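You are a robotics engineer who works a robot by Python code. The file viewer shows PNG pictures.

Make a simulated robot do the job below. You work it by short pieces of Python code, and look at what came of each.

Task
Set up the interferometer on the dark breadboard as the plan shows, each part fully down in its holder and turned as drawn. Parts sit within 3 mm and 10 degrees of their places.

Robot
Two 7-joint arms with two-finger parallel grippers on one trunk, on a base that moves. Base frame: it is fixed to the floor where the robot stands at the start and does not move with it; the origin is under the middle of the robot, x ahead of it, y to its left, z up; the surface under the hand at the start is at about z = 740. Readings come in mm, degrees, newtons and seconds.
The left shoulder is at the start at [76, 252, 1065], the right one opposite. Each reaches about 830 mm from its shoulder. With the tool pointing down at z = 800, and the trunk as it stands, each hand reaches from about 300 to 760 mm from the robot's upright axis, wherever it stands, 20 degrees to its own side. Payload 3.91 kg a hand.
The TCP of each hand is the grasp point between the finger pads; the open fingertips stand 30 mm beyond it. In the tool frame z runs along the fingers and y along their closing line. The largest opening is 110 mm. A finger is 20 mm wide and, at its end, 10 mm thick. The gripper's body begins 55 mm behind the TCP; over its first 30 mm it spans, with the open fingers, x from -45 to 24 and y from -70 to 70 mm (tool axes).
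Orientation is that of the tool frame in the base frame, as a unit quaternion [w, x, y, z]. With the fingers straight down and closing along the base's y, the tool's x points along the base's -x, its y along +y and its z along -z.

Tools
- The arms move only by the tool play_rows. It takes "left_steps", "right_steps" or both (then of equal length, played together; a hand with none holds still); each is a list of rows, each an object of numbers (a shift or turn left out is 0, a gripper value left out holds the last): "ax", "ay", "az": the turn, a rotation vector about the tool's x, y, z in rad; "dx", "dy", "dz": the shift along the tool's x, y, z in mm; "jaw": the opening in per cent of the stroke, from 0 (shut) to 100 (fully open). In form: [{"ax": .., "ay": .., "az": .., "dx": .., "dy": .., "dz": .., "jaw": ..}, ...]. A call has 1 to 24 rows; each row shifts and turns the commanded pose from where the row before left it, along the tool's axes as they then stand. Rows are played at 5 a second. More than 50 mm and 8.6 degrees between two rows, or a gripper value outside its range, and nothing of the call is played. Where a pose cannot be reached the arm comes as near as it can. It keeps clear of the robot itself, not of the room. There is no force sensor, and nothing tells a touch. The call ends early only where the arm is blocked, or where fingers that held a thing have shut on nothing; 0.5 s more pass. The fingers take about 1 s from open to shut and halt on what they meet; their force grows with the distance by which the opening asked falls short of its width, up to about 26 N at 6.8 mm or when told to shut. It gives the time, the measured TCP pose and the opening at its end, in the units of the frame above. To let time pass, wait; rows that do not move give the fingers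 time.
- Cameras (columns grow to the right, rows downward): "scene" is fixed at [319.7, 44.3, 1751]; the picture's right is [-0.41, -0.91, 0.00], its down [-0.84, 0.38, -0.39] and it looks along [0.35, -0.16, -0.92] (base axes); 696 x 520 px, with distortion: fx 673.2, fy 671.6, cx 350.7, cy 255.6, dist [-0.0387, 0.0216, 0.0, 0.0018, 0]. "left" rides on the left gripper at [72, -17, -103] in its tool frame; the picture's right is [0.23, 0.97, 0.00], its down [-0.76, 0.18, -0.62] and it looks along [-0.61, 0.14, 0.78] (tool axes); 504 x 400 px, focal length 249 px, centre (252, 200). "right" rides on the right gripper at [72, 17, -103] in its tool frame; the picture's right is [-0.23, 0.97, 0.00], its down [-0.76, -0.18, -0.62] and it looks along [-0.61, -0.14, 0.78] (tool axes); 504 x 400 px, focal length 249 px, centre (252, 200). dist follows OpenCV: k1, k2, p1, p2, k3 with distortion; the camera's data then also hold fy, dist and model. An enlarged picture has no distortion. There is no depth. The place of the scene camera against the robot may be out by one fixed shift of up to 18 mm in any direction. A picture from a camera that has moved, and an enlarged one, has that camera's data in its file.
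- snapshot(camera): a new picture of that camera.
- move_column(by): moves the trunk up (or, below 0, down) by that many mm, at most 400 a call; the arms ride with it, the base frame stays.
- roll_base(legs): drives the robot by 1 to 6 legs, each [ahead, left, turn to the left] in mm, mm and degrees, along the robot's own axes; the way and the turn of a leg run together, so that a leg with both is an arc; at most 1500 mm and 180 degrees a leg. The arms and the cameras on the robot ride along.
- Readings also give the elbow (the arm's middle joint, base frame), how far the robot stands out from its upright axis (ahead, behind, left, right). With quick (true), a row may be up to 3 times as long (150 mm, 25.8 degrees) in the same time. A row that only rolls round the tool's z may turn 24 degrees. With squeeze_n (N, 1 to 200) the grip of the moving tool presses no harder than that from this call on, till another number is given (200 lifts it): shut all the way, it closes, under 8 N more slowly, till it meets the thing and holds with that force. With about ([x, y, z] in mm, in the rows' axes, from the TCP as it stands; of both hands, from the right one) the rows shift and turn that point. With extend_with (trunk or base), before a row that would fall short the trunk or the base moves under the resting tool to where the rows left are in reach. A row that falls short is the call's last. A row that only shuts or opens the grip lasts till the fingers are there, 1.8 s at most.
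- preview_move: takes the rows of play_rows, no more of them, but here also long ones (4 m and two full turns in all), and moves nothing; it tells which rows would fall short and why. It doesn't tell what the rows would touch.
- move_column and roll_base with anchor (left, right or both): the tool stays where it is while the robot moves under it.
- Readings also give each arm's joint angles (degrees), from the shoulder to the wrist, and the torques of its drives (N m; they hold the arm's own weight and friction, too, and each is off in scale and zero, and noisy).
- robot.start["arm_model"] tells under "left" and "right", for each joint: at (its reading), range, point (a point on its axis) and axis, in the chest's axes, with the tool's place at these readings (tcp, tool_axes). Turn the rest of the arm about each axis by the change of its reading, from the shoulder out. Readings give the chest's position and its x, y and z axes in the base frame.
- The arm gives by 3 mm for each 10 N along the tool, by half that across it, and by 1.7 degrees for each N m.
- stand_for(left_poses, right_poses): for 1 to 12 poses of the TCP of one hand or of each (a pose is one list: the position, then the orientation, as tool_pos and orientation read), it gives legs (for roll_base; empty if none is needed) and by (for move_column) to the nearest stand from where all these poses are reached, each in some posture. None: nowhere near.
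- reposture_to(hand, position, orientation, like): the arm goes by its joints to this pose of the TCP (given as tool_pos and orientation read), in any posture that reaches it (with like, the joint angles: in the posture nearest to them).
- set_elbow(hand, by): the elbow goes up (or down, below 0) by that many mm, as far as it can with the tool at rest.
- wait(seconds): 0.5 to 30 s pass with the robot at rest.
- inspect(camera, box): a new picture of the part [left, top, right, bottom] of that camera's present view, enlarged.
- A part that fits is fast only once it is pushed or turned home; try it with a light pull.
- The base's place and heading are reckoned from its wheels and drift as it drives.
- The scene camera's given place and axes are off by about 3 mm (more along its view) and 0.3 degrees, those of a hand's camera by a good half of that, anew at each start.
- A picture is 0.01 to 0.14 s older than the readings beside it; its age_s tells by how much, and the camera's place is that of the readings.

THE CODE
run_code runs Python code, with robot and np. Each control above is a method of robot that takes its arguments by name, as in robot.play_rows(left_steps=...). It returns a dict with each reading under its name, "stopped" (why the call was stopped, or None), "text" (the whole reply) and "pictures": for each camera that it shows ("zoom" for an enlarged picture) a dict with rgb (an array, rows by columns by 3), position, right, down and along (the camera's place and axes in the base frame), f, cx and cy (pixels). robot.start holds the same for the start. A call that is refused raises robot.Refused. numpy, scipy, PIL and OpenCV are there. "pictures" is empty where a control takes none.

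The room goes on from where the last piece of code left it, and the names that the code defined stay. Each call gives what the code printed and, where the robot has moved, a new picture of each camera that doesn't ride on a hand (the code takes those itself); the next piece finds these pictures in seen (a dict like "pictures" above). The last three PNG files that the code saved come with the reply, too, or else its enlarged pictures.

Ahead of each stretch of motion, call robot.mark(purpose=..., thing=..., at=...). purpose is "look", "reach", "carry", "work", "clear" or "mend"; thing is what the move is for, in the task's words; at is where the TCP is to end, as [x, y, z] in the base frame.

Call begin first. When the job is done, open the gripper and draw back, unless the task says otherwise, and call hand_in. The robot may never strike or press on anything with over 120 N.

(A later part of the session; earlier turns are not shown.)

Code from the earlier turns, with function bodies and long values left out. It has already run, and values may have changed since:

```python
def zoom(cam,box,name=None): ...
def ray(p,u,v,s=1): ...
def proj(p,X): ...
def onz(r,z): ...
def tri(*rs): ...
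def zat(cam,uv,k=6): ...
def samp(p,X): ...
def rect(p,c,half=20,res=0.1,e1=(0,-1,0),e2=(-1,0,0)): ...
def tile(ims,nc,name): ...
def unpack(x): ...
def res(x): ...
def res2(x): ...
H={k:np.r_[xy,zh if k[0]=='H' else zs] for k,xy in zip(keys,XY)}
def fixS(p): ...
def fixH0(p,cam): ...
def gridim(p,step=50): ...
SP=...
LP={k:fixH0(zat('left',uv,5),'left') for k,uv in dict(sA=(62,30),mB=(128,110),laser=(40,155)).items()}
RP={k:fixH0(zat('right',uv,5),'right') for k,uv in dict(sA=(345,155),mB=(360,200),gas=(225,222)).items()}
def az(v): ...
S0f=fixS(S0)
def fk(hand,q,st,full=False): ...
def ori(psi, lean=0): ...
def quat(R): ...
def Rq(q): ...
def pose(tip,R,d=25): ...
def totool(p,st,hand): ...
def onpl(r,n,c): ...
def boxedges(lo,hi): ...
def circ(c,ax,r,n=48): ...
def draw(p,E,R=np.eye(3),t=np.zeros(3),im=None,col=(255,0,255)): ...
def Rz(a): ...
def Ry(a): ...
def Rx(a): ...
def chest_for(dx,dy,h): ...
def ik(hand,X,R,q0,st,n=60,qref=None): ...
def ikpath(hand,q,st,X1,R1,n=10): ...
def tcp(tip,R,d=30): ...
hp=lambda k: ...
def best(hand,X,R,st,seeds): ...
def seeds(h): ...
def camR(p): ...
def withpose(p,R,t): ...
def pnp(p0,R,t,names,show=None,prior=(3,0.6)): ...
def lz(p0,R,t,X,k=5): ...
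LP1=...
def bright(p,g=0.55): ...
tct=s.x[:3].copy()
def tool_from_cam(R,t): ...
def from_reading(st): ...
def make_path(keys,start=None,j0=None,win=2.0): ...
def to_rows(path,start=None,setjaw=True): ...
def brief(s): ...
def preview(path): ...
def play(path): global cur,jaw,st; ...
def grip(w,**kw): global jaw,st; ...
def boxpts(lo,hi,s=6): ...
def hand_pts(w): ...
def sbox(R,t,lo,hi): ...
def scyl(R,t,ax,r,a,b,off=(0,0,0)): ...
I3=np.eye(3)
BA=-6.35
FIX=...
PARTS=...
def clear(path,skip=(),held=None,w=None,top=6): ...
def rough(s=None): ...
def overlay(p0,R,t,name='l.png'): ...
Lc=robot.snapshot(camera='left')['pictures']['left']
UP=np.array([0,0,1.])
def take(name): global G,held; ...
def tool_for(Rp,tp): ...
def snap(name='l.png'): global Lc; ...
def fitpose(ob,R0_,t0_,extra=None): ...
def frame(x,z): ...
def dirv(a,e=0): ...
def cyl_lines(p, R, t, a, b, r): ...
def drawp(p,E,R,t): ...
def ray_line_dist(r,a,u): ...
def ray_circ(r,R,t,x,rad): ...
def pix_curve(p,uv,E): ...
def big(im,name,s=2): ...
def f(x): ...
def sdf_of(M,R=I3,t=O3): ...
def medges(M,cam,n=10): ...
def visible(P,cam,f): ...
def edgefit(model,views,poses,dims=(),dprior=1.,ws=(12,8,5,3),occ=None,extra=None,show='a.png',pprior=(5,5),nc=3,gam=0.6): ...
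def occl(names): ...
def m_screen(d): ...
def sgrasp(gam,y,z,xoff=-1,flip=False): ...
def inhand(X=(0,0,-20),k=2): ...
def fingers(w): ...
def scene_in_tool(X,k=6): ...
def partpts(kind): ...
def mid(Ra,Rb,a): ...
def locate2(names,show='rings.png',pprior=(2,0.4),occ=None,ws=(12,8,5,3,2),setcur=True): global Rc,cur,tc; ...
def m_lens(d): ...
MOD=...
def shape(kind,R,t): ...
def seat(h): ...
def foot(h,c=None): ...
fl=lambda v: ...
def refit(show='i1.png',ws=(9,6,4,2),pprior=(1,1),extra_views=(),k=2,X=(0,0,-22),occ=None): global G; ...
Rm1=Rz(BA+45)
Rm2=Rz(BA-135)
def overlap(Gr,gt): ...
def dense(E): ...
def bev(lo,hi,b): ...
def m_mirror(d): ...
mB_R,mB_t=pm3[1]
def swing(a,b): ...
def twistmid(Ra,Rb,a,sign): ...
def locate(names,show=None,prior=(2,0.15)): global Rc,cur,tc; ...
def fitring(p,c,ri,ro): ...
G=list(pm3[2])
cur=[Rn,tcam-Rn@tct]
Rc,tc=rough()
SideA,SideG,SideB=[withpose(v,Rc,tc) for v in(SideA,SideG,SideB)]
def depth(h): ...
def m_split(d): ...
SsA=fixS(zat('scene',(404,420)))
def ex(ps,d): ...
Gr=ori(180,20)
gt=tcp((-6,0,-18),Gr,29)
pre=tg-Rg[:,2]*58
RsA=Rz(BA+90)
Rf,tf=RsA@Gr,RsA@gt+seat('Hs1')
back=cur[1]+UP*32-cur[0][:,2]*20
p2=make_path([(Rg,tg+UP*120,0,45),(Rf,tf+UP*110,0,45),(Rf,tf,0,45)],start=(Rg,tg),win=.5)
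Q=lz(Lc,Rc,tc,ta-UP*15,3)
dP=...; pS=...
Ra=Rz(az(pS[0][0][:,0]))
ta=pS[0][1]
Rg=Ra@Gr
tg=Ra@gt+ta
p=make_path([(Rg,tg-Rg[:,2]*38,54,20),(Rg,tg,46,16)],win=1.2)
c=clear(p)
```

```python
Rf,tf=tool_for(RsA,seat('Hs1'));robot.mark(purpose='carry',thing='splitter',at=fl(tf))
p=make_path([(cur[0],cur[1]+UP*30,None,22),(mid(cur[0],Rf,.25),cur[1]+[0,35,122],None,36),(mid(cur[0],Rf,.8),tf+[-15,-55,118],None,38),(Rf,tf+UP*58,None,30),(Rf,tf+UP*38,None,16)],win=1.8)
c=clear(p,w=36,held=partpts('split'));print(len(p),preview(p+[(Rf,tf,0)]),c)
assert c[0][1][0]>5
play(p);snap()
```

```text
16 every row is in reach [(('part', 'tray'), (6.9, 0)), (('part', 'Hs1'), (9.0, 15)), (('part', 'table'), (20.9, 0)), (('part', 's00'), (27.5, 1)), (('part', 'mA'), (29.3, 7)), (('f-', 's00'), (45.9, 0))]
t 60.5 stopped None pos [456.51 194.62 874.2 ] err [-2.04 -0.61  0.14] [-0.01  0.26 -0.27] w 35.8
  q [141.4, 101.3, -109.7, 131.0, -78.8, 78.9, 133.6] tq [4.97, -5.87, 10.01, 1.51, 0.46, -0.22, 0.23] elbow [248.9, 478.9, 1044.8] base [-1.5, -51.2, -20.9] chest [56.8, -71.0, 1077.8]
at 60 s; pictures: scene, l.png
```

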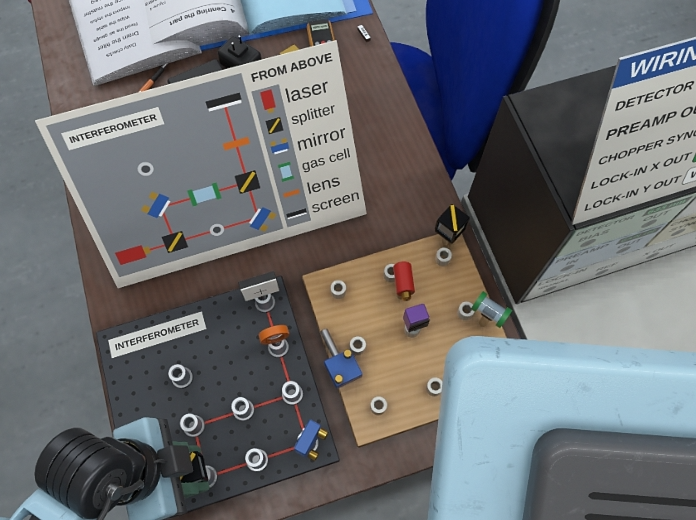

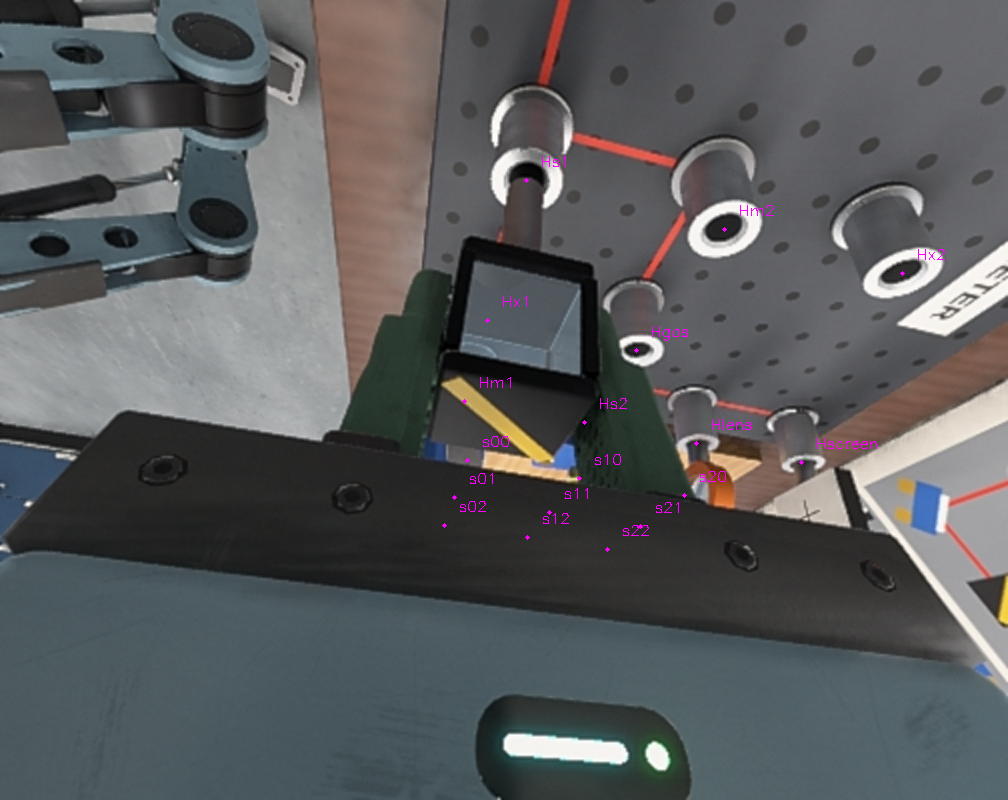

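```python
def insert(h,Rpart,N,fit=True,pp=(.25,.25)):
    global Rf,tf
    e=foot(h);assert np.hypot(*e[:2])<4.5
    Rf,tf=tool_for(Rpart,seat(h));f0=G[1]-67*G[0][:,2]
    assert play(make_path([(Rf,tf+UP*34,None,4),(Rf,tf+UP*23,None,4.5)],win=1))
    snap();locate(N,None)
    if fit:refit(pprior=pp,ws=(6,4,2))
    e=foot(h)
    if e[2]>-5 or np.hypot(*e[:2])>1.5 or np.linalg.norm(G[1]-67*G[0][:,2]-f0)>1.5:print('NOT ENTERED?');return False
    assert play(make_path([(Rf,np.r_[(tf[:2]+cur[1][:2])/2,tf[2]-2],None,6)],win=1.2))
    snap()
    if fit:refit(pprior=pp,ws=(6,4,2))
    return True
locate(['Hs1','Hm2','Hx2','Hgas'],'r0.png');refit(pprior=(.25,.25),ws=(6,4,2))
if insert('Hs1',RsA,['Hm2','Hx2']):locate(['Hm2','Hx2'],None);foot('Hs1')
```

```text
pnp corr [0.37 1.23 0.63 0.18 0.08 0.13] res mm {'Hs1': 0.09, 'Hm2': 0.08, 'Hx2': 0.11, 'Hgas': 0.12}
true-cmd [0.37 0.66 0.28] [ 0.08  0.28 -0.22] true-reading [2.41 1.27 0.15] [0.1  0.02 0.06]
n [83] med res 0.23 dims [] delta [ 0.01 -0.01  0.05  0.04  0.03  0.01]
foot in tool [22.79  0.57 72.63] was [22.74  0.61 72.59]
foot-holder [-0.05  0.81  8.23] tilt deg [ 0.31 -0.12] yaw 83.4
t 61.9 stopped None pos [457.99 193.01 858.1 ] err [-0.55 -2.23 -1.01] [-0.07  0.11  0.07] w 35.8
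  q [139.5, 101.0, -111.2, 130.9, -80.8, 75.8, 133.5] tq [4.48, -6.76, 10.57, 0.39, -0.16, -0.78, 0.23] elbow [252.6, 475.9, 1047.5] base [-1.6, -51.2, -20.9] chest [56.5, -71.0, 1077.8]
pnp corr [0.06 1.1  0.27 0.02 0.08 0.17] res mm {'Hm2': 0.11, 'Hx2': 0.11}
true-cmd [ 0.88 -0.47 -0.38] [-0.13  0.13  0.17] true-reading [1.43 1.76 0.63] [-0.06  0.02  0.1 ]
n [79] med res 0.26 dims [] delta [-0.01  0.01  0.02 -0.02 -0.02 -0.01]
foot in tool [22.76  0.6  72.66] was [22.79  0.57 72.63]
foot-holder [ 0.74 -0.68 -7.39] tilt deg [0.11 0.15] yaw 83.8
t 63.5 stopped None pos [457.41 194.72 834.8 ] err [-1.58 -0.29  0.69] [-0.09 -0.09 -0.15] w 35.8
  q [136.5, 100.7, -113.6, 130.3, -83.4, 71.3, 131.9] tq [3.82, -5.19, 9.92, 0.98, 0.33, -0.24, 0.24] elbow [247.7, 477.9, 1049.4] base [-1.5, -51.2, -20.9] chest [56.6, -71.1, 1077.8]
n [66] med res 0.25 dims [] delta [ 0.02 -0.01  0.08  0.1  -0.04 -0.03]
foot in tool [22.74  0.47 72.75] was [22.76  0.6  72.66]
pnp corr [0.03 0.73 0.12 0.01 0.07 0.11] res mm {'Hm2': 0.07, 'Hx2': 0.07}
true-cmd [0.24 0.11 0.33] [-0.16 -0.08 -0.11] true-reading [ 1.82  0.4  -0.36] [-0.07  0.01  0.04]
foot-holder [  0.67  -0.41 -31.76] tilt deg [0.01 0.21] yaw 83.6
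at 63 s; pictures: scene, r0.png, l.png, i1.png
```

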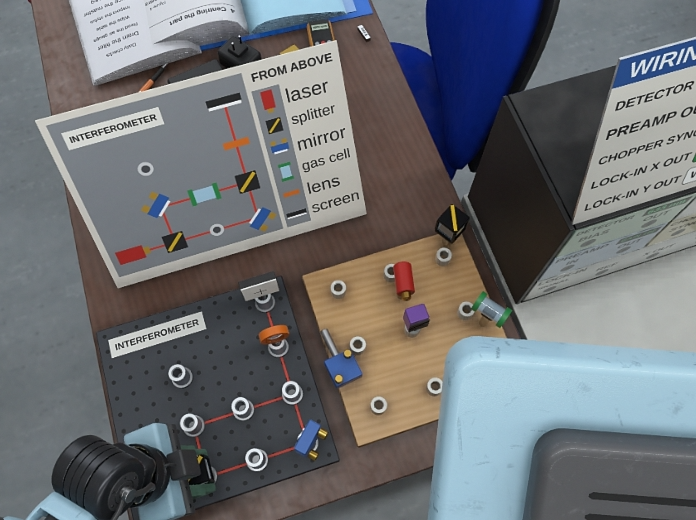

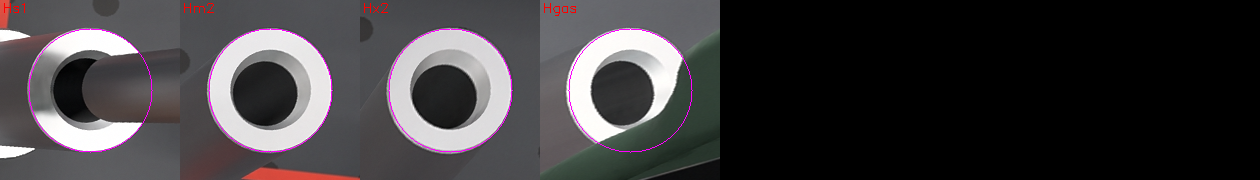

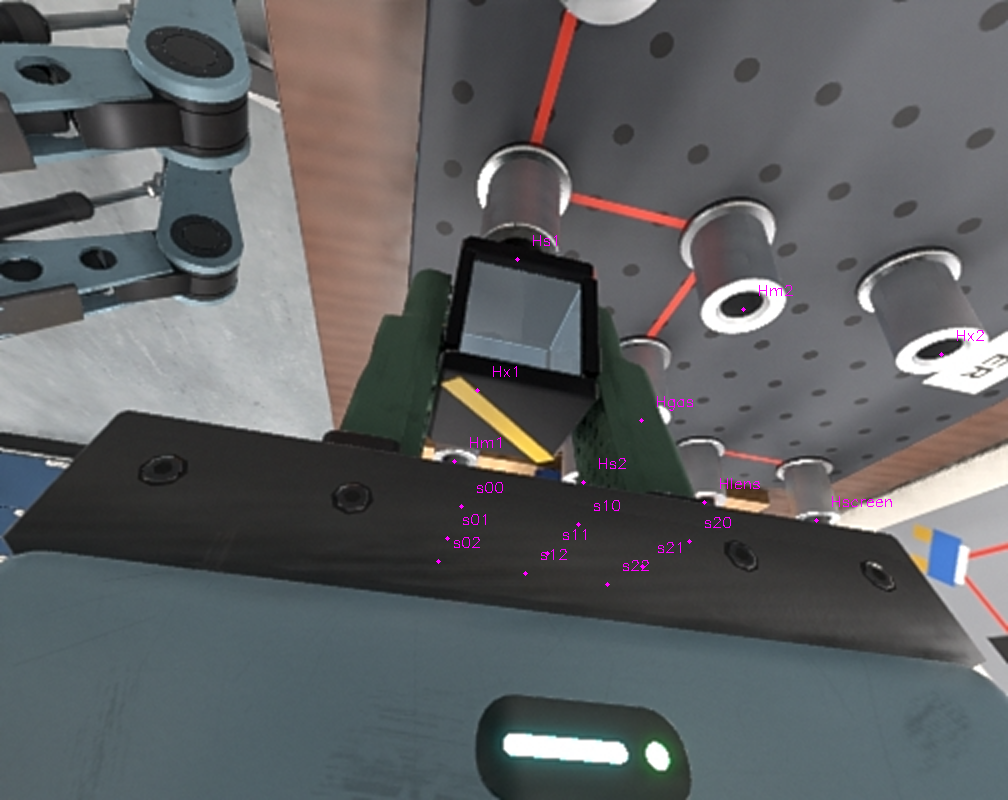

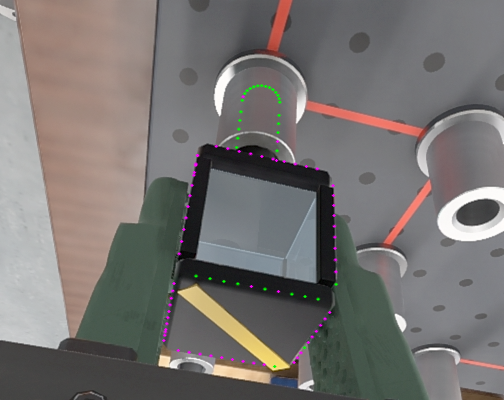

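```python
PARTS['sA']=('split',RsA,seat('Hs1'));back=cur[1]+UP*58
robot.mark(purpose='clear',thing='splitter',at=fl(back));grip(54)
snap();locate(['Hm2','Hx2'],None);refit(pprior=(.7,.5),ws=(6,4,2),show=None);foot('Hs1')
for lean in(42,48,54):
  for tip in((-2,0,2),(-2,0,0)):
    Gr=ori(0,lean);gt=tcp(tip,Gr,29);Rg,tg=mB_R@Gr,mB_R@gt+mB_t;Rf,tf=Rm2@Gr,Rm2@gt+seat('Hm2')
    print('mB',lean,tip,overlap(Gr,gt),clear([(Rg,tg-Rg[:,2]*d,54) for d in(0,10,20,40,60)],skip=['mB'],top=5))
  pre=tg-Rg[:,2]*40
  p=make_path([(cur[0],back,None,22),(mid(cur[0],Rg,.6),np.array([480,40,925.]),None,35),(Rg,pre+UP*45,None,35),(Rg,pre,None,20)],win=1.6)
  p2=make_path([(Rg,tg+UP*120,0,45),(Rf,tf+UP*110,0,45),(Rf,tf,0,45)],start=(Rg,tg),win=.5)
  print(len(p),preview(p[1::2]+[(Rg,tg,0)]+p2[1::2]+p2[-1:]))
```

```text
t 64.0 stopped None pos [457.51 194.72 834.8 ] err [-1.72 -0.4   0.36] [ 0.07 -0.01 -0.04] w 53.7
  q [136.5, 100.7, -113.6, 130.3, -83.4, 71.3, 131.8] tq [4.28, -4.75, 9.25, 1.77, 0.34, -0.2, 0.25] elbow [247.7, 477.9, 1049.4] base [-1.5, -51.2, -20.9] chest [56.7, -71.1, 1077.8]
pnp corr [ 0.15  0.27 -0.32  0.01  0.08  0.09] res mm {'Hm2': 0.06, 'Hx2': 0.06}
true-cmd [ 0.25 -0.4  -0.28] [ 0.    0.   -0.02] true-reading [ 1.97  0.   -0.64] [-0.07  0.02  0.02]
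n [74] med res 0.31 dims [] delta [ 0.17 -0.38 -0.52  0.01  0.43  0.19]
foot in tool [23.39  0.14 72.06] was [22.74  0.47 72.75]
foot-holder [  0.7    0.06 -31.6 ] tilt deg [-0.09 -0.21] yaw 83.4
mB 42 (-2, 0, 2) (np.float64(243.0), array([-5.5 ,  0.  ,  8.82])) [(('f+', 'tray'), (0.7, 0)), (('f+', 's10'), (4.4, 0)), (('body', 'mA'), (7.6, 1)), (('f-', 'board'), (9.3, 0)), (('f-', 'tray'), (11.0, 0))]
mB 42 (-2, 0, 0) (np.float64(253.5), array([-5.62,  0.  ,  7.33])) [(('f+', 'tray'), (0.7, 0)), (('f+', 's10'), (2.4, 0)), (('body', 'mA'), (7.5, 0)), (('f-', 'board'), (9.0, 0)), (('f-', 'tray'), (11.3, 0))]
19 every row is in reach
mB 48 (-2, 0, 2) (np.float64(233.0), array([-5.78,  0.  ,  8.18])) [(('f+', 'tray'), (1.3, 0)), (('f+', 's10'), (3.8, 0)), (('body', 'mA'), (7.6, 1)), (('f-', 'board'), (9.5, 0)), (('f-', 'tray'), (11.0, 0))]
mB 48 (-2, 0, 0) (np.float64(238.5), array([-5.87,  0.  ,  6.47])) [(('f+', 'tray'), (1.3, 0)), (('f+', 's10'), (1.8, 0)), (('body', 'mA'), (7.6, 0)), (('f-', 'board'), (9.3, 0)), (('f-', 'tray'), (11.3, 0))]
19 every row is in reach
mB 54 (-2, 0, 2) (np.float64(220.0), array([-6.02,  0.  ,  7.38])) [(('f+', 'tray'), (2.1, 0)), (('f+', 's10'), (3.2, 0)), (('body', 'mA'), (7.7, 2)), (('f-', 'board'), (9.8, 0)), (('f-', 'tray'), (11.0, 0))]
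mB 54 (-2, 0, 0) (np.float64(220.25), array([-6.02,  0.  ,  5.4 ])) [(('f+', 's10'), (1.2, 0)), (('f+', 'tray'), (2.1, 0)), (('body', 'mA'), (7.6, 2)), (('f-', 'board'), (9.6, 0)), (('f-', 'tray'), (11.3, 0))]
19 every row is in reach
at 64 s; pictures: scene, l.png
```

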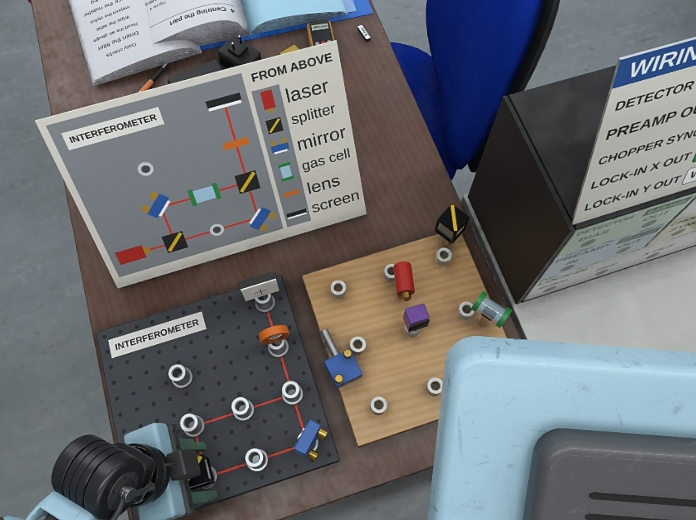

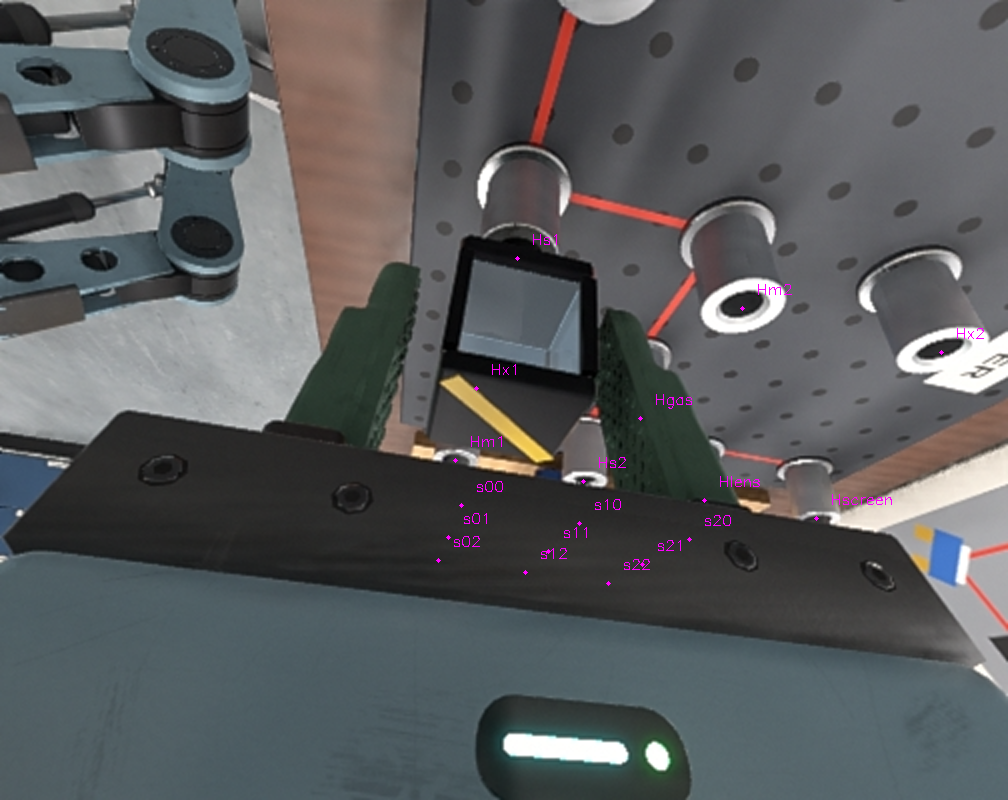

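```python
Gr=ori(0,50);gt=tcp((-2.3,0,1.8),Gr,29);Rg,tg=mB_R@Gr,mB_R@gt+mB_t;pre=tg-Rg[:,2]*34
p=make_path([(cur[0],back,None,22),(mid(cur[0],Rg,.6),np.array([480,40,925.]),None,35),(Rg,pre+[8,-3,60],None,35),(Rg,pre,None,22)],win=1.6)
c=clear(p);print(len(p),preview(p+[(Rg,tg,0)]),c);assert c[0][1][0]>6
robot.mark(purpose='reach',thing='mirror',at=fl(tg));play(p);snap()
```

```text
19 every row is in reach [(('f-', 'sA'), (8.4, 0)), (('body', 'mA'), (9.3, 18)), (('f+', 'sA'), (9.7, 1)), (('f-', 'mB'), (10.8, 18)), (('f+', 'mB'), (14.2, 18)), (('f-', 'mA'), (21.5, 18))]
t 68.2 stopped None pos [472.25 -50.5  811.  ] err [-3.21 -1.4  -0.43] [ 0.09 -0.19  0.08] w 53.7
  q [129.7, 29.5, -122.9, 134.0, -135.7, 91.9, 135.6] tq [13.14, -2.27, 8.25, 1.53, -0.66, 0.26, 0.18] elbow [490.7, 181.8, 1096.5] base [-1.5, -51.2, -20.9] chest [54.8, -71.5, 1080.7]
at 68 s; pictures: scene, l.png
```

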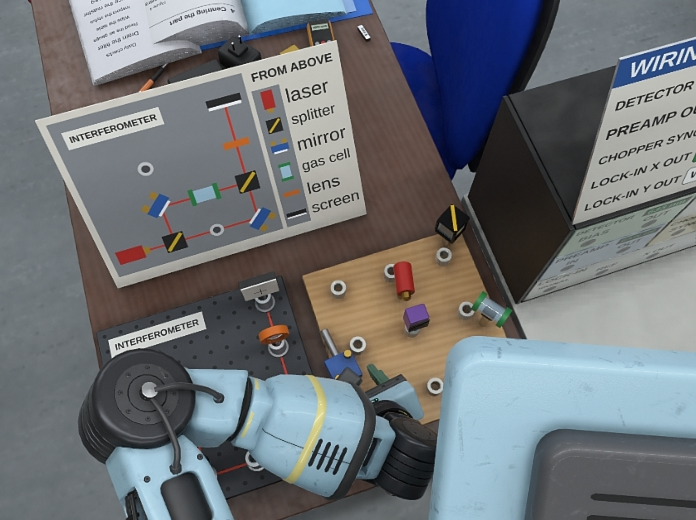

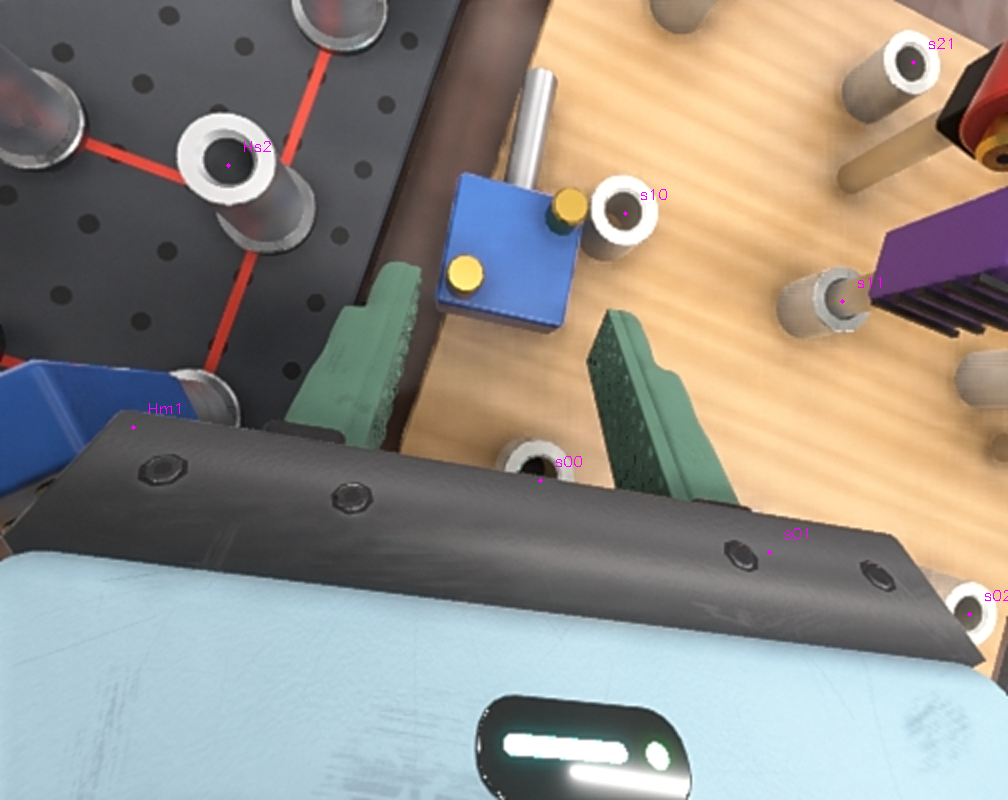

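```python
locate(['Hs2','s10','s21'],'r0.png')
Q=lz(Lc,Rc,tc,mB_t-20*mB_R[:,2],2.4)
(q_,),_=edgefit(lambda d:MOD['mirror'],[(Q,0),(SP['mB'],0),(SideB,0)],[(mB_R,mB_t)],ws=(7,5,3,2),occ=occl(['s10']),show='f1.png');print(q_)
mB_R,mB_t=q_;PARTS['mB']=('mirror',mB_R,mB_t);Rg,tg=mB_R@Gr,mB_R@gt+mB_t
p=make_path([(Rg,tg-Rg[:,2]*22,None,13),(Rg,tg,None,11)],win=1.2);c=clear(p);print(c);assert c[0][1][0]>1
play(p);snap();locate(['Hs2','s10'],None);print('off',Rg.T@(cur[1]-tg))
grip(0);take('mB');refit('i0.png',pprior=(.6,.5))
```

```text
pnp corr [-0.57  0.73 -0.52 -0.08 -0.06  0.2 ] res mm {'Hs2': 0.03, 's10': 0.08, 's21': 0.08}
true-cmd [-1.09 -0.6  -0.8 ] [-0.07 -0.31  0.21] true-reading [ 2.12  0.8  -0.37] [-0.16 -0.12  0.13]
n [224, 254, 139] med res 0.38 dims [] delta [-0.05  0.09  0.43 -0.06 -0.13 -0.03]
(array([[-0.  ,  0.03, -1.  ],
       [-0.01, -1.  , -0.03],
       [-1.  ,  0.01,  0.  ]]), array([517.42, -48.01, 761.07]))
[(('f+', 'tray'), (2.3, 4)), (('f+', 's10'), (3.5, 4)), (('f+', 'mB'), (5.0, 2)), (('f-', 'mB'), (5.0, 1)), (('body', 'mA'), (7.2, 3)), (('f-', 'board'), (9.7, 4))]
t 69.7 stopped None pos [496.45 -50.27 784.8 ] err [-0.61 -1.81 -0.85] [ 0.3   0.55 -0.33] w 53.7
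  q [127.3, 30.9, -124.9, 128.9, -139.5, 87.3, 132.2] tq [13.39, -2.35, 8.83, 1.36, -0.74, 0.12, 0.16] elbow [496.2, 191.7, 1084.7] base [-1.5, -51.2, -20.9] chest [54.8, -71.6, 1080.7]
pnp corr [ 0.13  1.02  0.24 -0.01 -0.02  0.08] res mm {'Hs2': 0.04, 's10': 0.04}
true-cmd [ 0.79 -0.39 -0.28] [ 0.21  0.48 -0.32] true-reading [1.4  1.42 0.57] [-0.09 -0.08  0.01]
off [0.42 0.41 0.71]
t 70.9 stopped None pos [496.36 -50.17 785.3 ] err [-1.5  -1.32 -0.07] [ 0.16 -0.07  0.14] w 43.3
  q [127.4, 31.0, -124.8, 129.0, -139.4, 87.4, 132.2] tq [13.52, -2.22, 8.65, 1.3, -0.5, 0.23, 0.25] elbow [496.2, 191.7, 1084.7] base [-1.5, -51.2, -20.9] chest [54.9, -71.5, 1080.7]
n [204] med res 0.33 dims [] delta [-0.34  0.64  0.53  0.15 -0.28  0.3 ]
foot in tool [50.87  0.   74.63] was [51.42 -0.79 73.85]
at 71 s; pictures: scene, r0.png, l.png, i0.png
```

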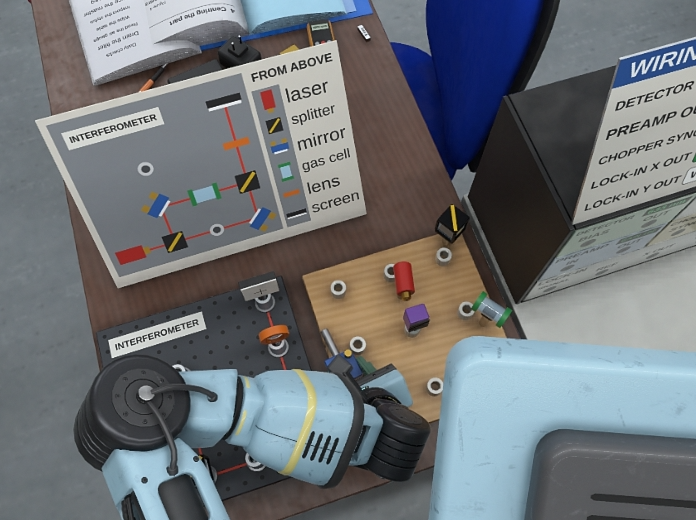

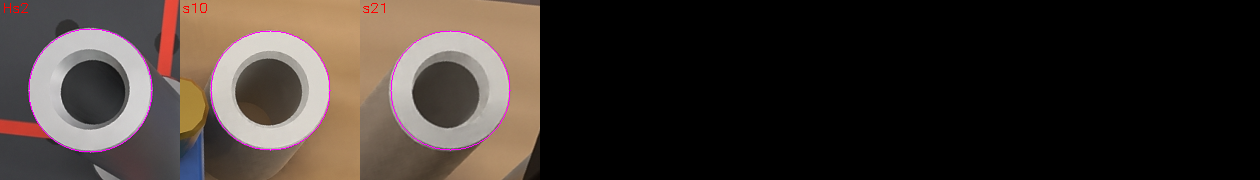

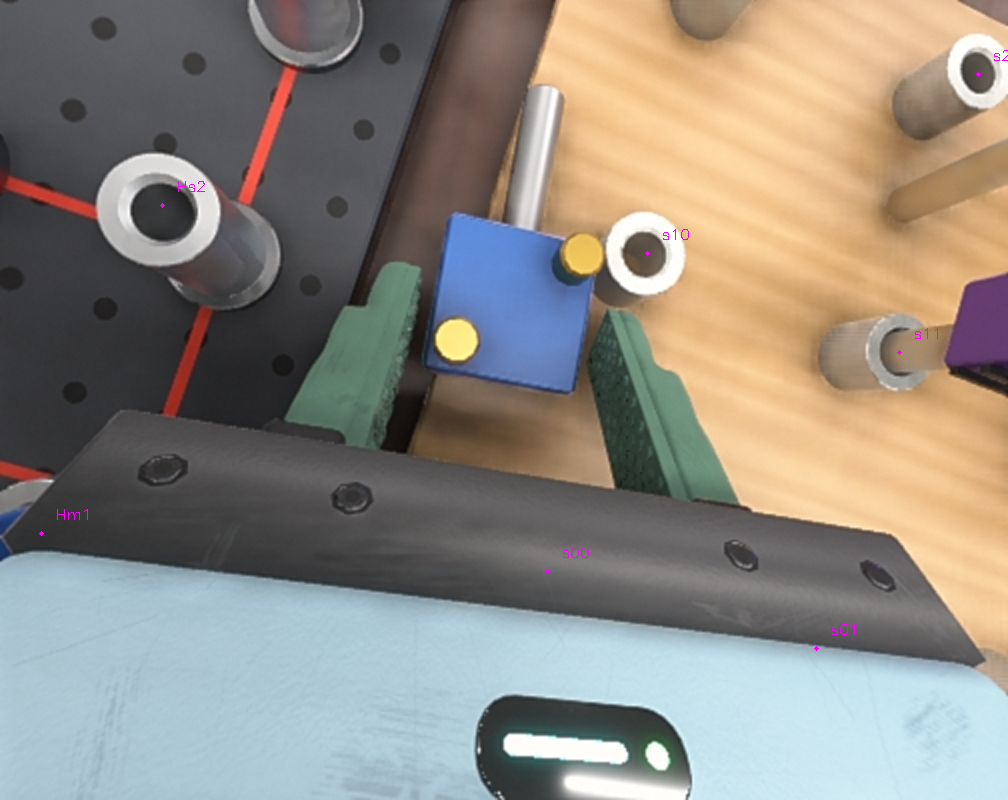

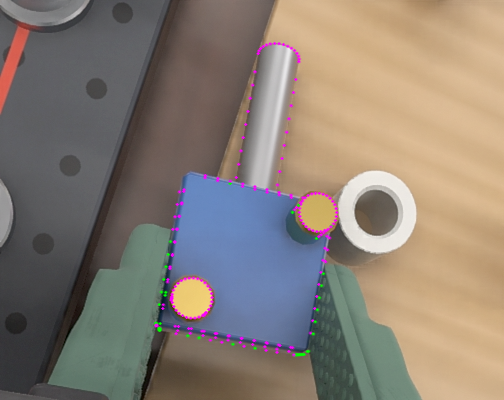

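```python
Rf,tf=tool_for(Rm2,seat('Hm2'));robot.mark(purpose='carry',thing='mirror',at=fl(tf))
f0=G[1]-67*G[0][:,2]
play(make_path([(cur[0],cur[1]+[-8,0,34],None,14)],win=1.2));refit(pprior=(.3,.3),ws=(6,4,2))
assert np.linalg.norm(G[1]-67*G[0][:,2]-f0)<1.5
Rf,tf=tool_for(Rm2,seat('Hm2'))
p=make_path([(mid(cur[0],Rf,.08),cur[1]+[5,-12,85],None,30),(mid(cur[0],Rf,.4),np.array([505,40,945.]),None,32),(mid(cur[0],Rf,.88),tf+[-8,-30,85],None,32),(Rf,tf+UP*54,None,28),(Rf,tf+UP*38,None,16)],win=1.6)
c=clear(p,w=44,held=partpts('mirror'));print(len(p),preview(p+[(Rf,tf,0)]),c)
assert c[0][1][0]>6.5
play(p);snap()
```

```text
t 72.0 stopped None pos [488.56 -49.11 819.5 ] err [-1.29 -0.27  0.13] [0.16 0.08 0.13] w 43.3
  q [132.1, 31.8, -122.3, 133.1, -134.1, 89.4, 131.6] tq [13.64, -2.39, 9.12, 1.17, -0.76, 0.35, 0.19] elbow [488.7, 195.8, 1106.2] base [-1.5, -51.2, -20.9] chest [56.2, -73.2, 1079.1]
n [222] med res 0.38 dims [] delta [-0.09 -0.02  0.18  0.1  -0.01  0.09]
foot in tool [50.78 -0.02 74.82] was [50.87  0.   74.63]
17 every row is in reach [(('part', 'Hm2'), (9.0, 16)), (('body', 'mA'), (12.5, 0)), (('part', 's10'), (25.6, 0)), (('f-', 'mA'), (29.1, 0)), (('part', 'lens'), (30.0, 5)), (('f+', 's10'), (35.7, 0))]
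t 75.9 stopped None pos [548.14 199.47 884.9 ] err [-4.16 -0.71 -0.05] [ 0.18 -0.2  -0.02] w 43.3
  q [130.6, 74.5, -111.6, 82.5, -40.4, 98.2, 65.3] tq [11.1, -3.48, 10.68, 0.46, 1.07, 0.12, 0.21] elbow [382.2, 412.6, 1077.3] base [-1.5, -51.2, -20.9] chest [56.3, -73.2, 1078.6]
at 76 s; pictures: scene, i1.png, l.png
```

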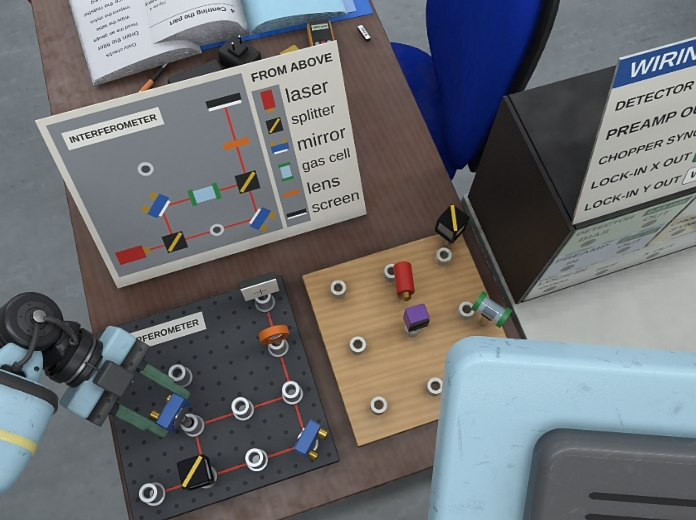

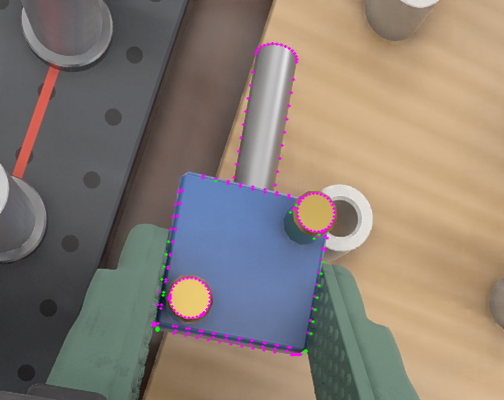

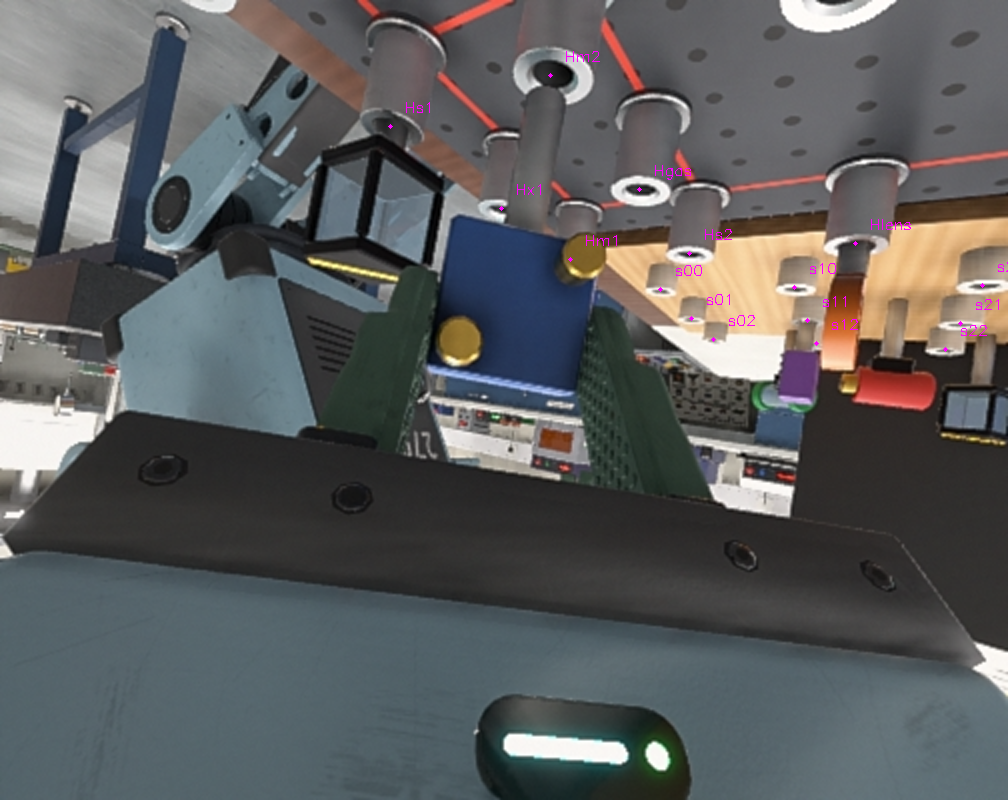

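```python
locate(['Hm2','Hgas','Hs2','Hs1','Hlens'],'r0.png');foot('Hm2')
Sx=scene_in_tool(cur[0]@(G[1]-20*G[0][:,2])+cur[1]);refit(pprior=(.4,.4),ws=(7,5,3,2),extra_views=[Sx]);e=foot('Hm2')
SideL=lz(Lc,Rc,tc,(589,-180,800),6);SideS=lz(Lc,Rc,tc,(641,-287,800),6)
```

```text
pnp corr [ 0.31  1.16  0.18  0.28 -0.    0.11] res mm {'Hm2': 0.04, 'Hgas': 0.16, 'Hs2': 0.03, 'Hs1': 0.1, 'Hlens': 0.07}
true-cmd [-0.69  0.2  -0.4 ] [ 0.38 -0.26  0.02] true-reading [ 3.46  0.91 -0.35] [ 0.2  -0.06  0.04]
foot-holder [-0.29  0.77  7.41] tilt deg [-0.26 -0.38] yaw -141.3
n [215, 246] med res 0.42 dims [] delta [-0.17 -0.27  0.47  0.3   0.23  0.4 ]
foot in tool [50.79 -0.15 75.08] was [50.78 -0.02 74.82]
foot-holder [-0.53  0.75  7.24] tilt deg [-0.51 -0.44] yaw -141.8
at 76 s; pictures: r0.png, i1.png
```

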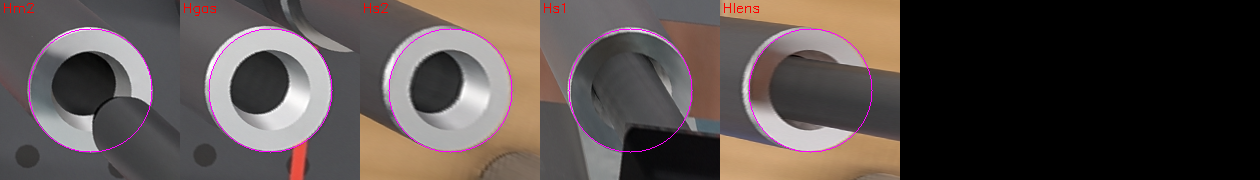

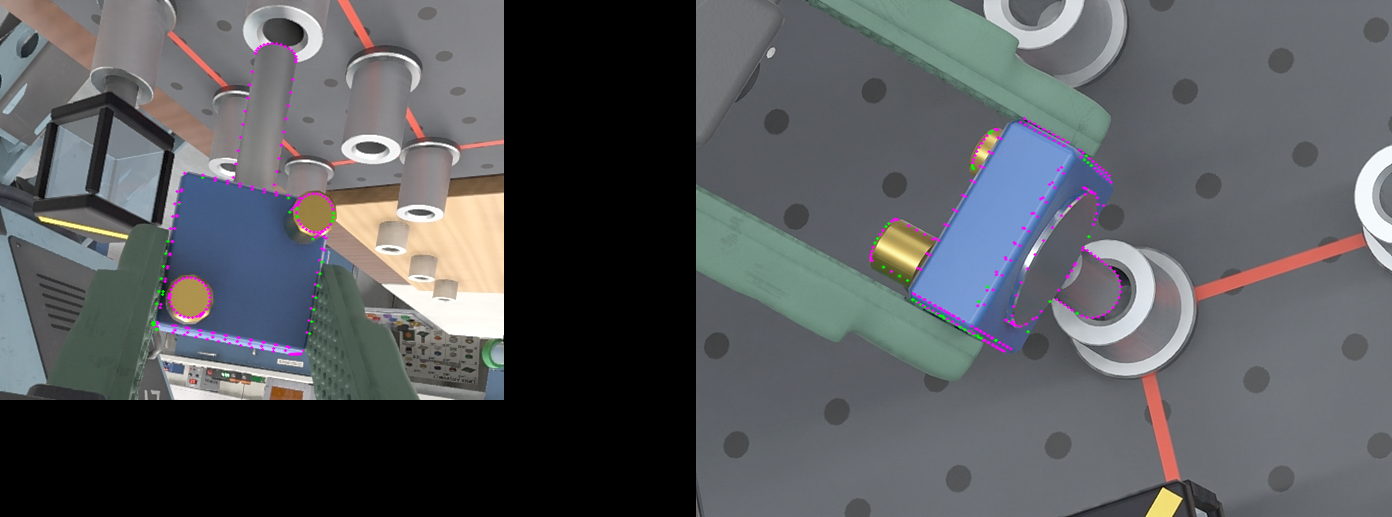

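```python
ok=insert('Hm2',Rm2,['Hm2','Hgas','Hs2'])
if ok:depth('Hm2')
def m_laser(d):return [('c',0,d[0],d[1],d[2]),('c',0,d[3],d[2]-1,d[4]),('b',(-d[5],-d[6],d[7]),(d[5],d[6],-8)),('c',2,6.35,-67,-15)]
def m_gas(d):return [('c',0,d[0],-d[1],-d[2]),('c',0,d[0],d[2],d[1]),('c',0,d[3],-20,20),('b',(-d[4],-d[5],d[6]),(d[4],d[5],-10)),('c',2,6.35,-67,-15)]
(pLa,),dLa=edgefit(m_laser,[(SP['laser'],0),(LP['laser'],0),(LP1['laser'],0),(SideL,0)],[PARTS['laser'][1:]],[13.5,-23,20,6.5,30,11,8,-20],dprior=2,ws=(10,7,5,3,2),extra=ex,show='f1.png',nc=2)
(pG,),dG=edgefit(m_gas,[(SP['gas'],0),(RP['gas'],0),(SideG,0)],[PARTS['gas'][1:]],[16,25,17,12.5,11,8,-20],dprior=2,ws=(10,7,5,3,2),extra=ex,show='f2.png',nc=2)
print(az(pLa[0][:,0]),pLa[1],az(pG[0][:,0]),pG[1]);_=robot.snapshot(camera='scene')
```

```text
foot-holder [-0.53  0.75  7.24] tilt deg [-0.51 -0.44] yaw -141.8
t 77.2 stopped None pos [550.55 201.05 871.  ] err [-2.23  0.6   0.98] [-0.6   0.17  0.19] w 43.3
  q [128.3, 73.8, -111.9, 81.0, -39.5, 97.1, 63.1] tq [10.81, -3.09, 10.99, -0.42, 0.9, 0.15, 0.19] elbow [385.0, 407.5, 1068.7] base [-1.6, -51.2, -20.9] chest [56.2, -73.3, 1078.6]
pnp corr [-0.8   0.17 -1.21  0.17 -0.02  0.07] res mm {'Hm2': 0.06, 'Hgas': 0.06, 'Hs2': 0.01}
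true-cmd [-0.9  -0.1  -1.13] [-0.51  0.09  0.18] true-reading [ 1.33 -0.7  -2.11] [ 0.09 -0.08 -0.  ]
n [210] med res 0.39 dims [] delta [ 0.2   0.26 -0.23 -0.12 -0.09 -0.26]
foot in tool [50.92 -0.04 74.93] was [50.79 -0.15 75.08]
foot-holder [-0.76 -0.9  -7.95] tilt deg [0.24 0.47] yaw -140.9
t 78.7 stopped None pos [550.45 199.85 848.8 ] err [-1.89 -0.55  3.78] [-0.26  0.29  0.15] w 43.3
  q [125.2, 72.7, -112.3, 79.6, -39.8, 95.1, 60.8] tq [10.92, -2.73, 10.33, -0.98, -0.19, 0.18, 0.32] elbow [388.8, 403.1, 1060.5] base [-1.5, -51.2, -20.9] chest [56.1, -73.4, 1078.6]
n [184] med res 0.33 dims [] delta [ 0.07  0.05 -0.11 -0.17 -0.03 -0.15]
foot in tool [50.97 -0.   74.85] was [50.92 -0.04 74.93]
depth 30.69 miss 0.34
n [107, 165, 121, 155] med res 0.25 dims [ 13.46 -24.04  19.06   7.02  28.09  11.96   9.35 -21.24] delta [-0.92  1.    0.03 -0.   -0.01  0.26]
n [169, 149, 161] med res 0.4 dims [ 15.9   24.92  16.92  12.05   9.42   7.   -20.23] delta [-0.24 -0.03  0.35  0.02  0.01  0.27]
160.7592196828709 [ 588.48 -179.3   821.03] 29.27327669366469 [ 495.16 -274.43  821.35]
at 79 s; pictures: scene, i1.png, f1.png, f2.png
```

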